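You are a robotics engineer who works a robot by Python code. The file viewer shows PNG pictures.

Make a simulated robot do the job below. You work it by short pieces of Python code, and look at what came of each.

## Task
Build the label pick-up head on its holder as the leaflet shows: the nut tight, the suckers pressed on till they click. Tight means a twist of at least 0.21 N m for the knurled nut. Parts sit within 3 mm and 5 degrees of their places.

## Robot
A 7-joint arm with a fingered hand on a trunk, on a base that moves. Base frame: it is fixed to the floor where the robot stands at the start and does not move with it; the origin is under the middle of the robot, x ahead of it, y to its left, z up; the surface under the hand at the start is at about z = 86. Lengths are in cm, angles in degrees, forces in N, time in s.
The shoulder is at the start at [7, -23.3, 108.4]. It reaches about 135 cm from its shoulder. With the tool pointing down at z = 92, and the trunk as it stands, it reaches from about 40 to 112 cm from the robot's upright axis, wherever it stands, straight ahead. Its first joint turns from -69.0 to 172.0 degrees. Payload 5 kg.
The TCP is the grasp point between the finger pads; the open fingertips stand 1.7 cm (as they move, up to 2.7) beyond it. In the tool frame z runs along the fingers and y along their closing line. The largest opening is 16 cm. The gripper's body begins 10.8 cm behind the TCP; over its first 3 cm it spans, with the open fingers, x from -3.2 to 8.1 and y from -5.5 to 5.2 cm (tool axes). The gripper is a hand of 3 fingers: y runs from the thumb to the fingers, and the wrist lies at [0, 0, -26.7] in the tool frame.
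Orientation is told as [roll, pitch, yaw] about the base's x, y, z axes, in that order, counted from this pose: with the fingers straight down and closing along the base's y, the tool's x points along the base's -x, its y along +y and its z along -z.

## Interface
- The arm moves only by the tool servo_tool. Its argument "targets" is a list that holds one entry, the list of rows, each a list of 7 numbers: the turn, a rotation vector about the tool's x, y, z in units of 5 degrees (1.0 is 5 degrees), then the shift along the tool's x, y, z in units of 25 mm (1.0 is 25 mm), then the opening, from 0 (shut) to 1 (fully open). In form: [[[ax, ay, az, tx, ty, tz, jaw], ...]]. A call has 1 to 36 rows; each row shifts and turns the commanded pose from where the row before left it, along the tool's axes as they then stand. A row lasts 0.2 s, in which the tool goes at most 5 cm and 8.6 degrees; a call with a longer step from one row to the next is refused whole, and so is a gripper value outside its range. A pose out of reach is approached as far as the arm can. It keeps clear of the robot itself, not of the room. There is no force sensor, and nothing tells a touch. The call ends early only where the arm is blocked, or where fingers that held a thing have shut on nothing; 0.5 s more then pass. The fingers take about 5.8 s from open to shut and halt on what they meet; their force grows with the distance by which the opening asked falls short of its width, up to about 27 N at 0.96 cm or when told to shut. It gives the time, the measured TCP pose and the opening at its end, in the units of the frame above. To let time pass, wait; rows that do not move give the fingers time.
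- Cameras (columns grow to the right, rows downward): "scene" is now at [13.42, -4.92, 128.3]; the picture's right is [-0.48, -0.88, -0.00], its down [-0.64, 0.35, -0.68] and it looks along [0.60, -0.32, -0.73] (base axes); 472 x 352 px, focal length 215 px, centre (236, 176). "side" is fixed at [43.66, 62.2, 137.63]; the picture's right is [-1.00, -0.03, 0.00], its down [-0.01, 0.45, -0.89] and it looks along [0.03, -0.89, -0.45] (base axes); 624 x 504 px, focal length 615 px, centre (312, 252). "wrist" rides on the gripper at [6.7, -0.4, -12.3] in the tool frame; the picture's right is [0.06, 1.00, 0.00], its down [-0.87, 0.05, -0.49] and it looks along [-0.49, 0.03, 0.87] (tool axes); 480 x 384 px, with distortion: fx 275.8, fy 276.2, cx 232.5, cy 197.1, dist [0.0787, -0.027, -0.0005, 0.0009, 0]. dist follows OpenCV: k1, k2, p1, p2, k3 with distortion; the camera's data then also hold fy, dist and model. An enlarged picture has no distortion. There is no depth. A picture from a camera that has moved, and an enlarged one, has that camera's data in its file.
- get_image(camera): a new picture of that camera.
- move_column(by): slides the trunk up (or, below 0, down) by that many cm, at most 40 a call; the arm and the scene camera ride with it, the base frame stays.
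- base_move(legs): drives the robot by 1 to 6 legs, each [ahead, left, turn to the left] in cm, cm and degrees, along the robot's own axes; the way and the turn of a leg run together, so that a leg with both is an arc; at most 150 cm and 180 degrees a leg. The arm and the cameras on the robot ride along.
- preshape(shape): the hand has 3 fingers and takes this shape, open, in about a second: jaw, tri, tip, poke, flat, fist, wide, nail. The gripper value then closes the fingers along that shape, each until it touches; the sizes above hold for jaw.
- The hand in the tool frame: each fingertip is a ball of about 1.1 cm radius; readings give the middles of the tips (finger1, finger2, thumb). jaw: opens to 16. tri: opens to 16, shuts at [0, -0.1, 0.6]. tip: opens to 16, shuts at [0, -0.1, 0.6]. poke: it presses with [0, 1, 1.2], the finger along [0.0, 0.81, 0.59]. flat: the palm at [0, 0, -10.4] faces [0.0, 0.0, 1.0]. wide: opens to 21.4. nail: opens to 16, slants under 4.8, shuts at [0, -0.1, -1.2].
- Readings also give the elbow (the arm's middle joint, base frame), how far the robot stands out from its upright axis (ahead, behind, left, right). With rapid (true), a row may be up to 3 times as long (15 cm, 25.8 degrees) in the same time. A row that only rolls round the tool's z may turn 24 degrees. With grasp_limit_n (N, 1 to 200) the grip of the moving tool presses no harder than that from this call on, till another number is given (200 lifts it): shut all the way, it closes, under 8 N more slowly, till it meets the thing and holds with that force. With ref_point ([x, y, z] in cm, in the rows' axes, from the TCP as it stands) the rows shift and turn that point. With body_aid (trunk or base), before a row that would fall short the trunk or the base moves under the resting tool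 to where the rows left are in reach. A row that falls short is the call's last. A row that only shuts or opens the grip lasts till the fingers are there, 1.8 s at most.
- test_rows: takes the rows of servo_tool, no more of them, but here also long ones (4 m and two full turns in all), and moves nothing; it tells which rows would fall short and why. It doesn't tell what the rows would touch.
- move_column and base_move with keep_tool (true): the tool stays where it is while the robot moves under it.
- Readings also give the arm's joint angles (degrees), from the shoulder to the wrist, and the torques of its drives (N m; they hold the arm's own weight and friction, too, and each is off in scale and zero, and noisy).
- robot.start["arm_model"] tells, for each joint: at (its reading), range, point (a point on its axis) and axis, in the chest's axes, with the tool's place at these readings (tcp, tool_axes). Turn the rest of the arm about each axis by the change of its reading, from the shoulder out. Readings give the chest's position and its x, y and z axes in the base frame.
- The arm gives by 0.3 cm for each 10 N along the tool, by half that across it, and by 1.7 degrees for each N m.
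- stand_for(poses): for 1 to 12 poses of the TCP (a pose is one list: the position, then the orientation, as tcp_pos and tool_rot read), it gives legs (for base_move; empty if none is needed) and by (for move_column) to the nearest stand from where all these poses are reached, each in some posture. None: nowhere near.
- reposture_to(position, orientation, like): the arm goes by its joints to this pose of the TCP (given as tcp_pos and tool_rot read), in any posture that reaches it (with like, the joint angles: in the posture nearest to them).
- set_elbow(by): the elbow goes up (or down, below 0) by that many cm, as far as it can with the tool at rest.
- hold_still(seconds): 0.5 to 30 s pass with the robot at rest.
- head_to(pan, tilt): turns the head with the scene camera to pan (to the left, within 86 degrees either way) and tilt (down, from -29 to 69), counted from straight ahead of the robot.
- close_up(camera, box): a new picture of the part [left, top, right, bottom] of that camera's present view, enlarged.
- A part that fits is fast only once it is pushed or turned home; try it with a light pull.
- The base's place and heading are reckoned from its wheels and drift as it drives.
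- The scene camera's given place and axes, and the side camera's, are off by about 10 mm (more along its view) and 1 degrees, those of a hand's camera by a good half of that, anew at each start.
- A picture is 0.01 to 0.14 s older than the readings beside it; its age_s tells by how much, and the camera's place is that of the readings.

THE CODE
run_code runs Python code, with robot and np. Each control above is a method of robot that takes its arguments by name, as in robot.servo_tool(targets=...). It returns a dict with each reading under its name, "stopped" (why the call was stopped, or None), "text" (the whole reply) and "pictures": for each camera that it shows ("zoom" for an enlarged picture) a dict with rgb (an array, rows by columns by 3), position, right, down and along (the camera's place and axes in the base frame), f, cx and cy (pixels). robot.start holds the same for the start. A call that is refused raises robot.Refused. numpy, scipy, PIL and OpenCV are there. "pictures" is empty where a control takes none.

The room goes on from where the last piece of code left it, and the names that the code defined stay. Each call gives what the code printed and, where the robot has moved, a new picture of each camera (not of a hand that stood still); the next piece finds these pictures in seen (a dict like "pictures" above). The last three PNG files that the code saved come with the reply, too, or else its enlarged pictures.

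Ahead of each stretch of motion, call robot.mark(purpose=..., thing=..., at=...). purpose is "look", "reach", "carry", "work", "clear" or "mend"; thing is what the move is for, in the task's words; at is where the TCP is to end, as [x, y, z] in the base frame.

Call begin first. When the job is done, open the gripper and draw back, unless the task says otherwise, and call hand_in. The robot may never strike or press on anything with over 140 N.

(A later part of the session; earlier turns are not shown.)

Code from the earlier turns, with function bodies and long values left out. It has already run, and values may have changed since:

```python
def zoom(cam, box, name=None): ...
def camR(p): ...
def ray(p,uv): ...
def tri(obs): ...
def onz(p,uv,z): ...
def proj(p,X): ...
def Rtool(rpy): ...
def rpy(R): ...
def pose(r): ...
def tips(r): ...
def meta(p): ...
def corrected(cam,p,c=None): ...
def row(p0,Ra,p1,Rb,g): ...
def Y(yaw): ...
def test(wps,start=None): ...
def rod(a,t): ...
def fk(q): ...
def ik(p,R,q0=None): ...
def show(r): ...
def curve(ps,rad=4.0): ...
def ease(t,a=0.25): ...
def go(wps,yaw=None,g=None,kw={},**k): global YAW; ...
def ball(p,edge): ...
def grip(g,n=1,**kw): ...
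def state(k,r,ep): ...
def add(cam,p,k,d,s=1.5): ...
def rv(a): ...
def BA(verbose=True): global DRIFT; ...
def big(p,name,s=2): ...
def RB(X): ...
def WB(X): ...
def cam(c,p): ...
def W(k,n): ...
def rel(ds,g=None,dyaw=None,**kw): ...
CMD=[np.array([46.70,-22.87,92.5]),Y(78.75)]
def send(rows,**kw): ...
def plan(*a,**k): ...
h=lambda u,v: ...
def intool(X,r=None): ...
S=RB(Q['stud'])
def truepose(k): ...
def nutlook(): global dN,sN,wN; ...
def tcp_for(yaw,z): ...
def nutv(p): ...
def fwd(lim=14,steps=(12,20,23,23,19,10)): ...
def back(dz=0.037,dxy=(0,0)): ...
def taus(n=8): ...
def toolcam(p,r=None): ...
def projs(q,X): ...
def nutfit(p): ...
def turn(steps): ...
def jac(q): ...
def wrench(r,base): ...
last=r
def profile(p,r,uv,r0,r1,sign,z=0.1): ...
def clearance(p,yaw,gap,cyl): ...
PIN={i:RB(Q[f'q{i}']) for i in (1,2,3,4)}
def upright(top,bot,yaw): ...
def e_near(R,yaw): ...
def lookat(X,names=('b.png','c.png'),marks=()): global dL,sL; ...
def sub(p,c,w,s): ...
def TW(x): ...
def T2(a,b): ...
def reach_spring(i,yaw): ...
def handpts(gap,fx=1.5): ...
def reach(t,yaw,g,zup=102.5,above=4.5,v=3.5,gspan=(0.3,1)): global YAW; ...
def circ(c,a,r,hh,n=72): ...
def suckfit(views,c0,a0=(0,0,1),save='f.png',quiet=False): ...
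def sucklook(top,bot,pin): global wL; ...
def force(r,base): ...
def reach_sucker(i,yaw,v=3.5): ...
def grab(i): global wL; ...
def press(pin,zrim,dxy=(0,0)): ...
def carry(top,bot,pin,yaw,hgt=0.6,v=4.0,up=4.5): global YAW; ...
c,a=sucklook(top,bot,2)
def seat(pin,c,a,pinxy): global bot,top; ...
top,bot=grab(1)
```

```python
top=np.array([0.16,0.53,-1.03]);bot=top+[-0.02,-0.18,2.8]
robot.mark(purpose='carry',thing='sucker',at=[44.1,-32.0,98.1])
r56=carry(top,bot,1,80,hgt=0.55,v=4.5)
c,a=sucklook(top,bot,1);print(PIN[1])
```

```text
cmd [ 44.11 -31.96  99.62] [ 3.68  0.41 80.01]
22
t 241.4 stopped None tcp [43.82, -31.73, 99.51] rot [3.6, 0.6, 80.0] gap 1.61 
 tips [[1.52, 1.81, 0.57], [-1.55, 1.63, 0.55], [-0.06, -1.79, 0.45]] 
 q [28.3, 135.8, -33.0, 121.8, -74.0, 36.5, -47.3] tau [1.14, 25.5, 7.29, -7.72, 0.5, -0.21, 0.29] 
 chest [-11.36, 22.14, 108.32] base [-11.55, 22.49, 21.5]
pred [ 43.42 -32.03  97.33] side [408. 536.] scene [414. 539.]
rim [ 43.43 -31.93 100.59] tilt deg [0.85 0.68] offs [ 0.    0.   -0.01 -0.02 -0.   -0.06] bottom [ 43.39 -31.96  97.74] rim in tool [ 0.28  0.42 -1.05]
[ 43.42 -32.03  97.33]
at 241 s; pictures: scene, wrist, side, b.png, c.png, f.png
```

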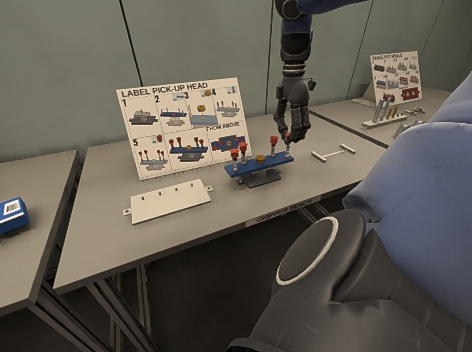

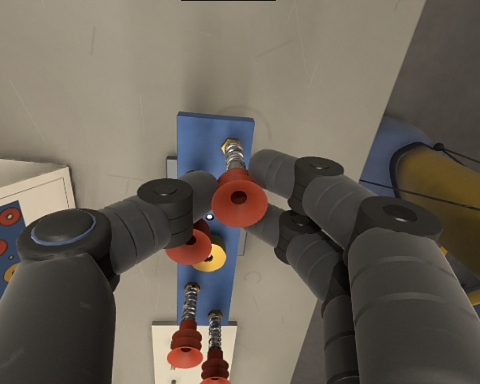

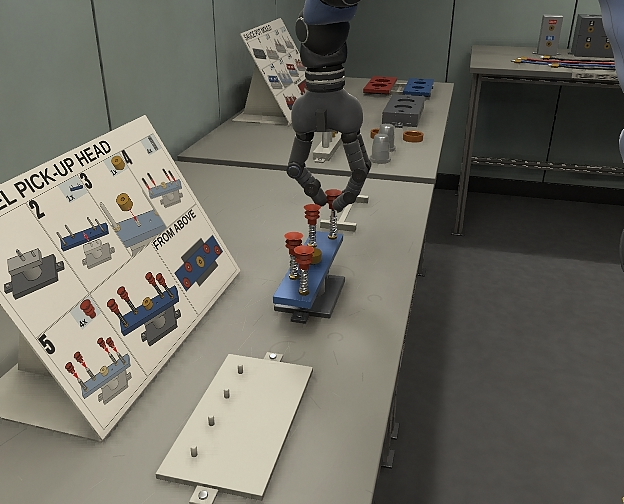

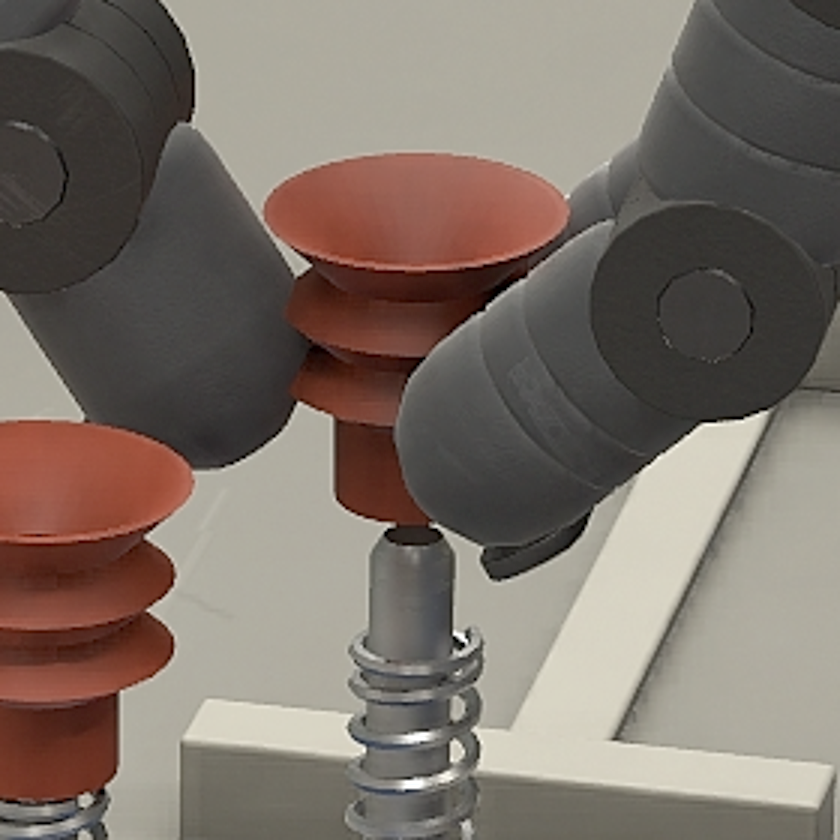

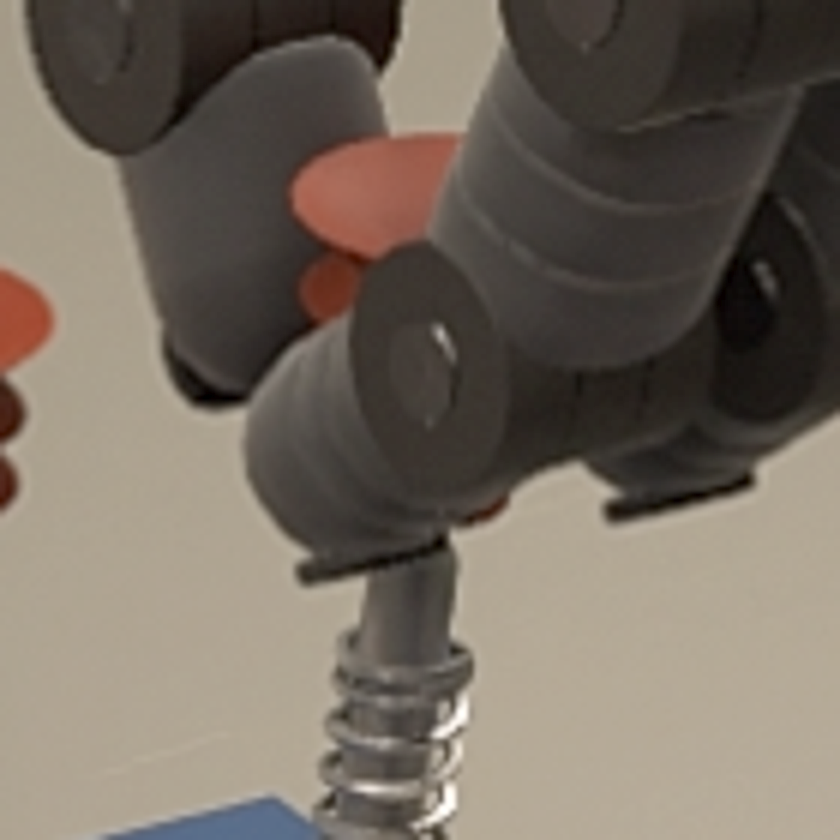

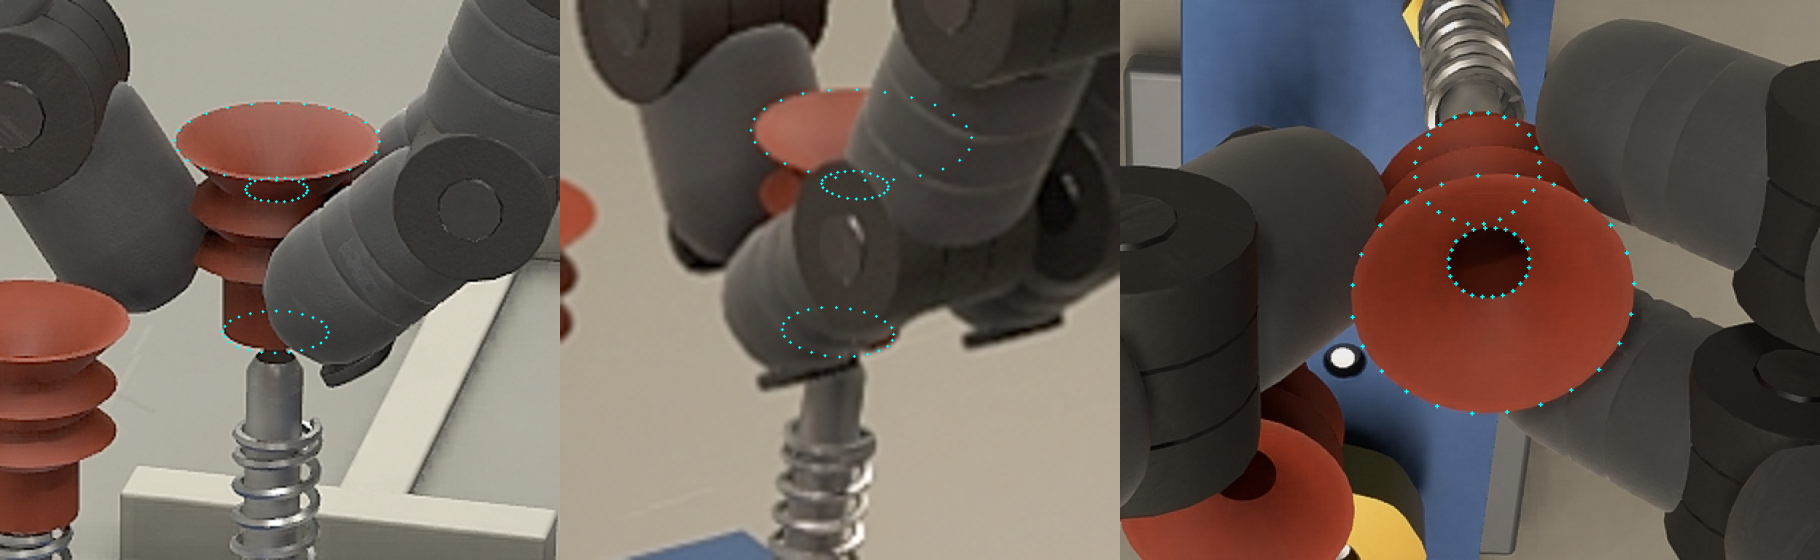

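```python
print(seat(1,c,a,(43.39,-31.96)))
```

```text
cmd [ 44.1  -31.95  98.59] [ 3.68  0.41 80.01]
t 242.7 stopped None tcp [43.91, -31.84, 98.63] rot [3.6, 0.5, 80.0] gap 1.61 
 tips [[1.5, 1.9, 0.62], [-1.55, 1.63, 0.55], [-0.06, -1.79, 0.45]] 
 q [28.6, 135.1, -33.7, 122.2, -73.5, 35.6, -46.9] tau [1.9, 25.04, 6.83, -8.04, 0.43, -0.48, 0.28] 
 chest [-11.37, 22.15, 108.33] base [-11.55, 22.49, 21.5]
F [ 0.35 -0.97 -0.55]
pred [ 43.42 -32.03  97.33] side [426. 461.] scene [420. 467.]
rim [ 43.43 -31.95  99.63] tilt deg [1.27 0.55] offs [ 0.    0.    0.   -0.04 -0.02 -0.05] bottom [ 43.37 -31.98  96.78] rim in tool [ 0.2   0.51 -0.96]
cmd [ 44.1  -31.94  97.52] [ 3.68  0.41 80.01]
t 243.9 stopped None tcp [43.79, -31.9, 98.07] rot [3.5, 0.5, 80.0] gap 1.73 
 tips [[1.49, 1.75, 0.49], [-1.52, 1.48, 0.55], [0.02, -1.67, 0.35]] 
 q [28.8, 134.7, -34.3, 122.3, -73.2, 34.9, -46.7] tau [-4.0, 20.83, 2.39, -4.67, 0.08, -0.81, 0.36] 
 chest [-11.4, 22.18, 108.3] base [-11.55, 22.49, 21.5]
F [ -1.02  -1.6  -13.37]
pred [ 43.42 -32.03  97.33] side [414. 407.] scene [409. 406.]
rim [ 43.38 -32.06  99.22] tilt deg [0.25 0.38] offs [ 0.    0.    0.01 -0.05 -0.09  0.07] bottom [ 43.37 -32.08  96.37] rim in tool [ 0.24  0.44 -1.13]
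cmd [ 44.1  -31.95  98.37] [ 3.68  0.41 80.01]
t 244.6 stopped None tcp [43.9, -31.79, 98.09] rot [3.7, 0.5, 80.0] gap 1.73 
 tips [[1.44, 1.91, 0.53], [-1.52, 1.48, 0.55], [0.02, -1.67, 0.35]] 
 q [28.7, 134.9, -34.0, 122.3, -73.4, 35.2, -46.7] tau [3.17, 27.15, 7.79, -9.55, 0.21, -0.76, 0.36] 
 chest [-11.36, 22.11, 108.35] base [-11.55, 22.49, 21.5]
F [ 0.21 -1.28  4.11]
pred [ 43.42 -32.03  97.33] side [426. 404.] scene [426. 409.]
rim [ 43.38 -31.92  99.28] tilt deg [0.22 0.14] offs [ 0.    0.    0.   -0.04 -0.01 -0.02] bottom [ 43.37 -31.93  96.43] rim in tool [ 0.23  0.56 -1.15]
True
at 245 s; pictures: scene, wrist, side, b.png, c.png, f.png
```

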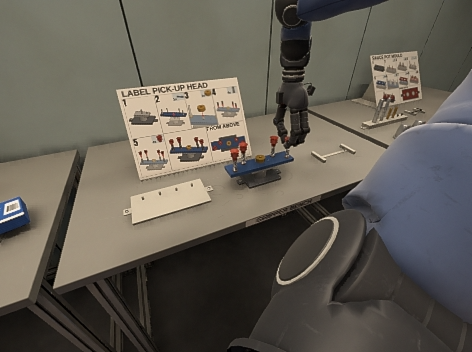

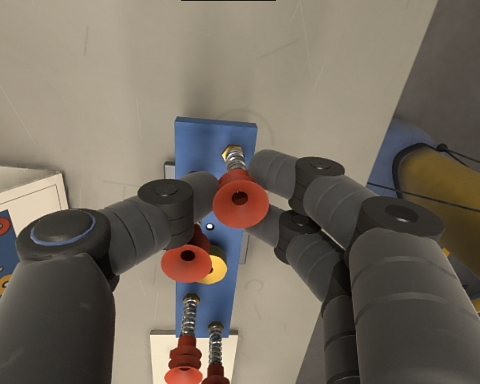

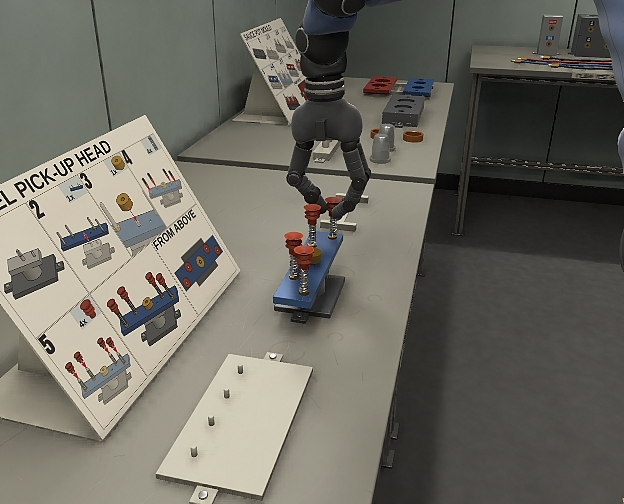

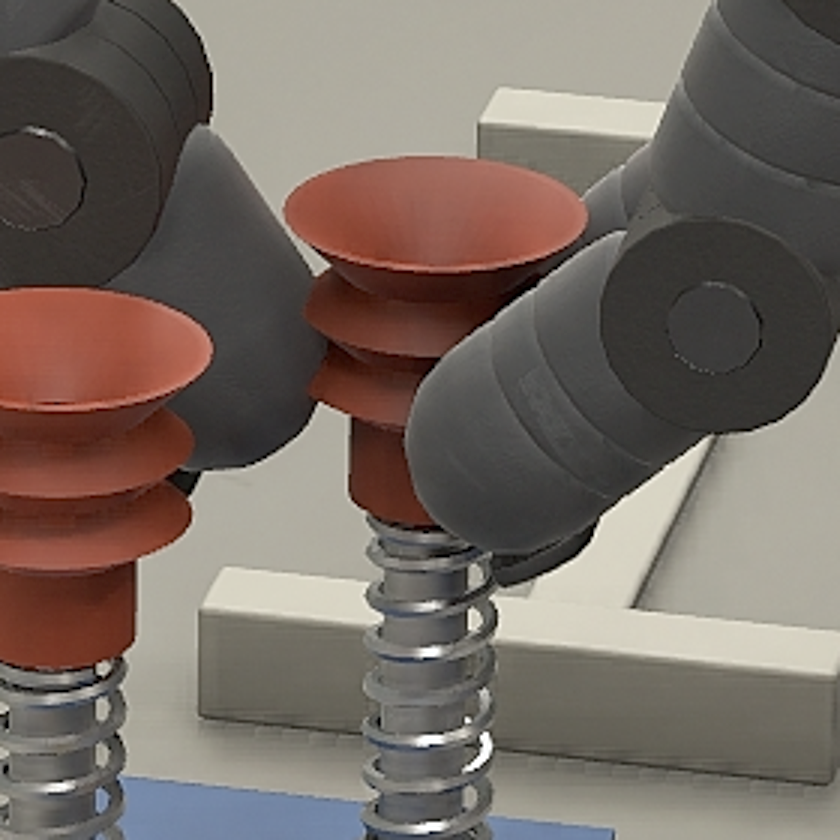

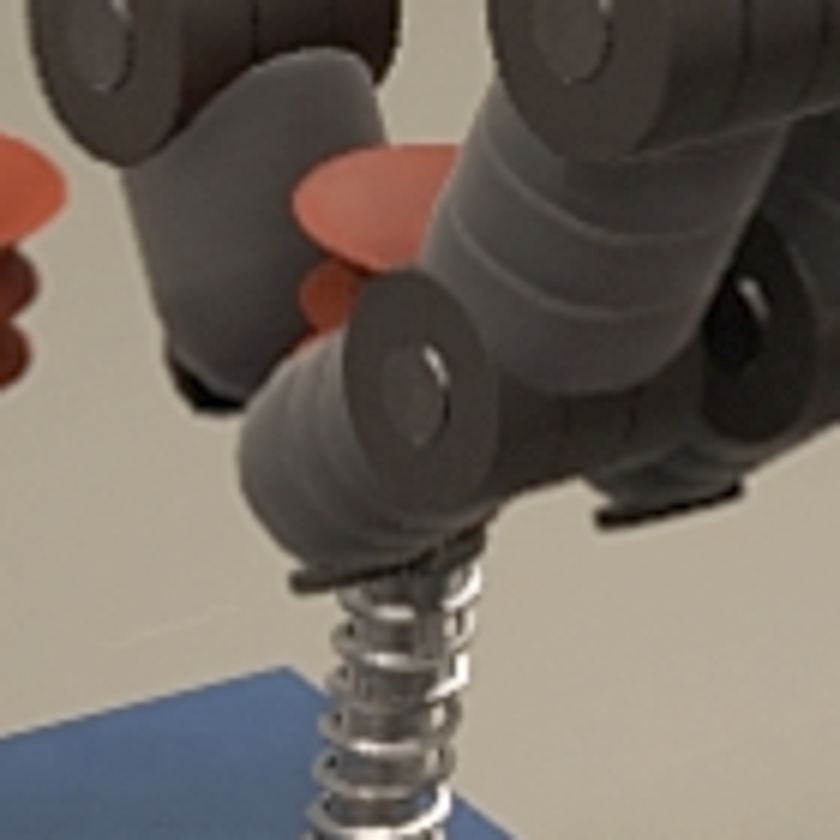

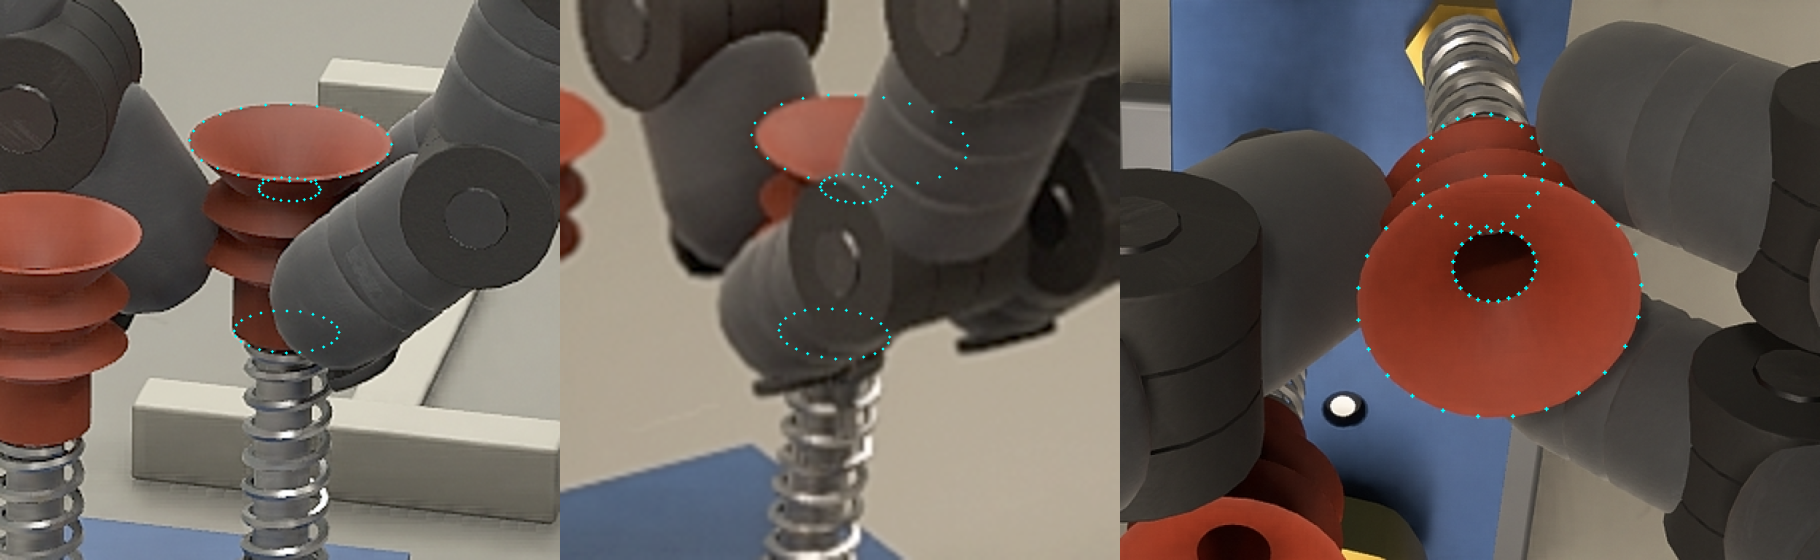

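```python
robot.mark(purpose='clear',thing='label pick-up head',at=[41,-38,112])
r=grip(0.25)
p=CMD[0]
r=go([[p[0],p[1],107],[41,-38,112]],80,0.42,turn=(0.4,1),gspan=(0.4,1),v=3)
sF=zoom('scene',[218,128,302,191]);big(sF,'a.png')
dF=zoom('side',[235,185,395,314],'b.png')
wF=zoom('wrist',[130,130,290,258],'c.png')
for i in (1,2,3,4):
    lookat(PIN[i]+[0,0,1],names=('/tmp/x.jpg','/tmp/y.jpg'))
    suckfit([('side',dL),('scene',sL)],np.r_[PIN[i][:2],99.26],save=None)
```

```text
cmd [ 44.1  -31.95  98.37] [ 3.68  0.41 80.01]
t 245.9 stopped None tcp [43.79, -32.0, 98.3] rot [3.7, 0.6, 80.0] gap 4.06 
 tips [[1.47, 3.14, 0.66], [-1.5, 3.13, 0.54], [0.03, -3.22, 0.53]] 
 q [28.7, 135.0, -34.0, 122.2, -73.5, 35.3, -46.9] tau [0.71, 25.36, 7.44, -7.87, 0.41, -0.19, 0.37] 
 chest [-11.35, 22.09, 108.39] base [-11.55, 22.49, 21.5]
cmd [ 41. -38. 112.] [ 0.  0. 80.]
8 rows
t 248.1 stopped None tcp [40.76, -37.91, 112.07] rot [0.0, 0.1, 80.1] gap 6.67 
 tips [[1.48, 4.39, 0.59], [-1.52, 4.34, 0.59], [0.02, -4.45, 0.5]] 
 q [30.9, 145.7, -33.9, 113.1, -79.1, 45.1, -62.9] tau [-5.49, 22.02, 6.71, -10.24, 0.5, -0.31, 0.38] 
 chest [-11.4, 22.11, 108.39] base [-11.55, 22.49, 21.5]
rim [ 43.38 -32.02  99.24] tilt deg [-0.12  0.27] offs [ 0.    0.    0.   -0.02] bottom [ 43.38 -32.03  96.39] rim in tool [-6.28 -1.56 12.82]
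rim [ 46.75 -28.63  99.24] tilt deg [-0.27  0.32] offs [ 0.    0.    0.   -0.02] bottom [ 46.76 -28.64  96.39] rim in tool [-10.2   -4.31  12.81]
rim [ 49.   -17.81  99.26] tilt deg [-0.23  0.07] offs [ 0.    0.    0.   -0.03] bottom [ 49.02 -17.81  96.41] rim in tool [-21.24  -4.67  12.77]
rim [ 47.28 -13.36  99.26] tilt deg [-0.24  0.26] offs [ 0.    0.    0.   -0.01] bottom [ 47.3  -13.37  96.41] rim in tool [-25.33  -2.21  12.76]
at 248 s; pictures: scene, wrist, side, a.png, b.png, c.png
```

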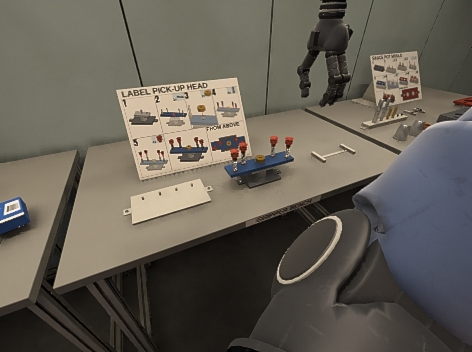

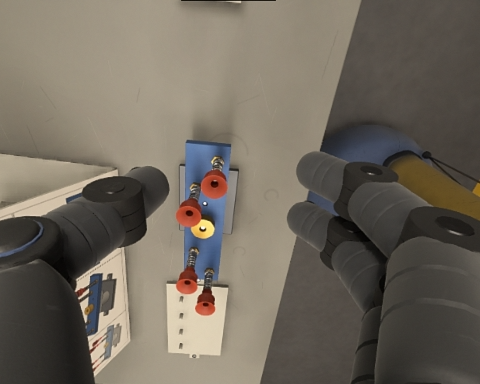

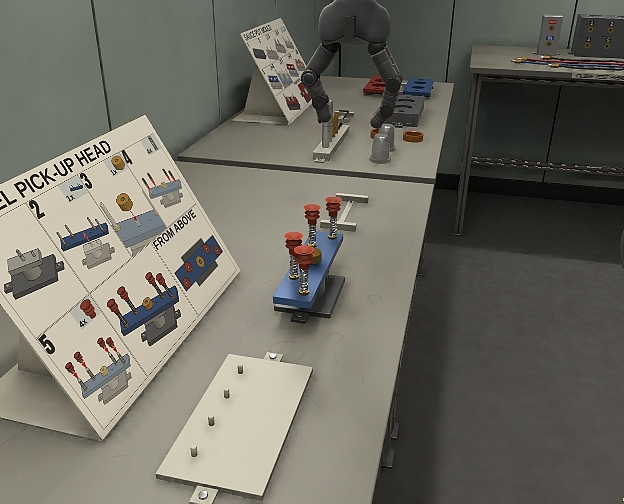

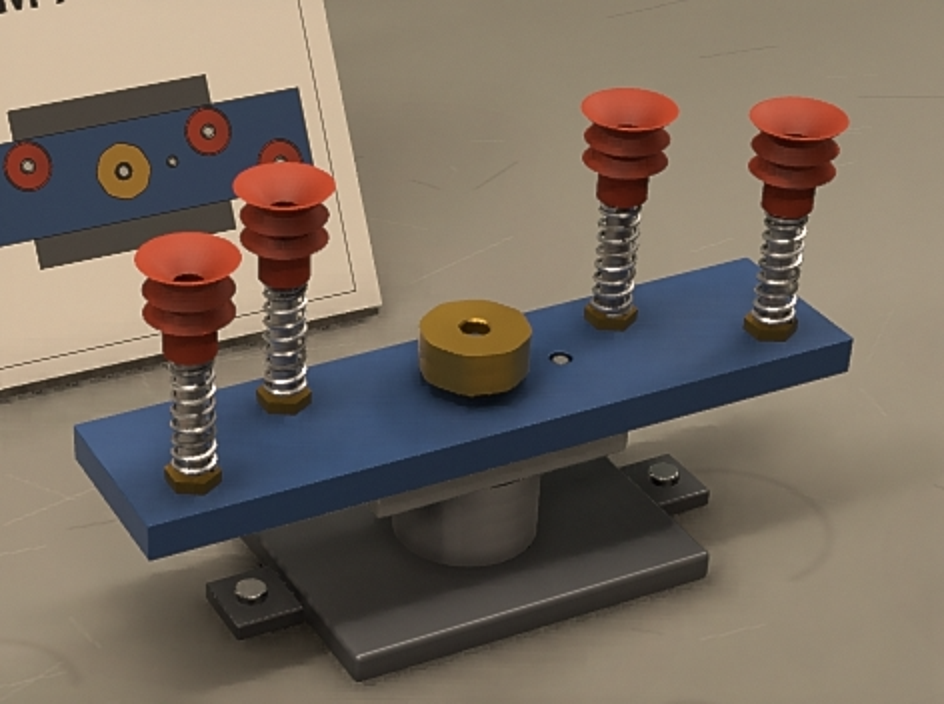

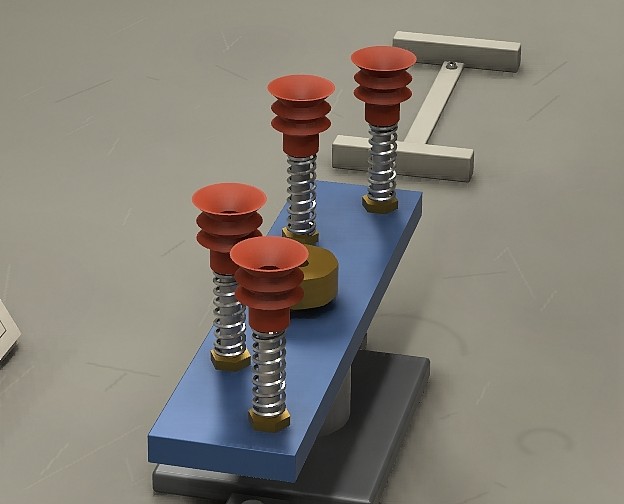

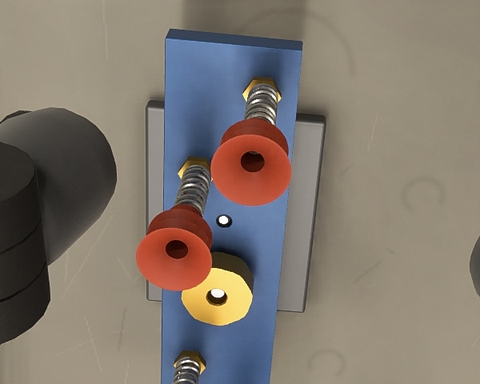

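```python
wn=zoom('wrist',[163,196,243,260],'a.png')
X=np.r_[S[:2],94.03];u=proj(cam('wrist',wn),X)
c,R2,F=profile(wn,last,u,1.35,1.85,-1,z=intool(X)[2]);print(abs(F[8]),(np.degrees(-np.angle(F[8]))/8-last['tool_rot'][2])%45,'(3.7 after tightening)')
```

```text
0.03072485138753641 8.092299488217137 (3.7 after tightening)
at 248 s; pictures: a.png
```

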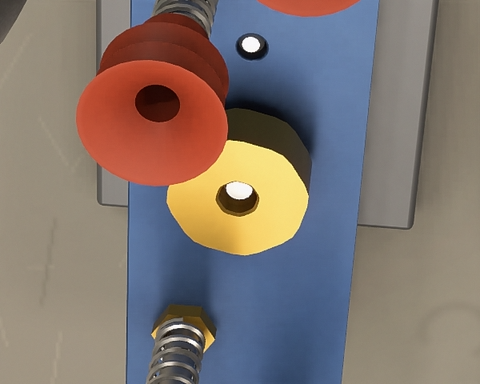

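Request:
hand_in()

```text
Handed in.
```

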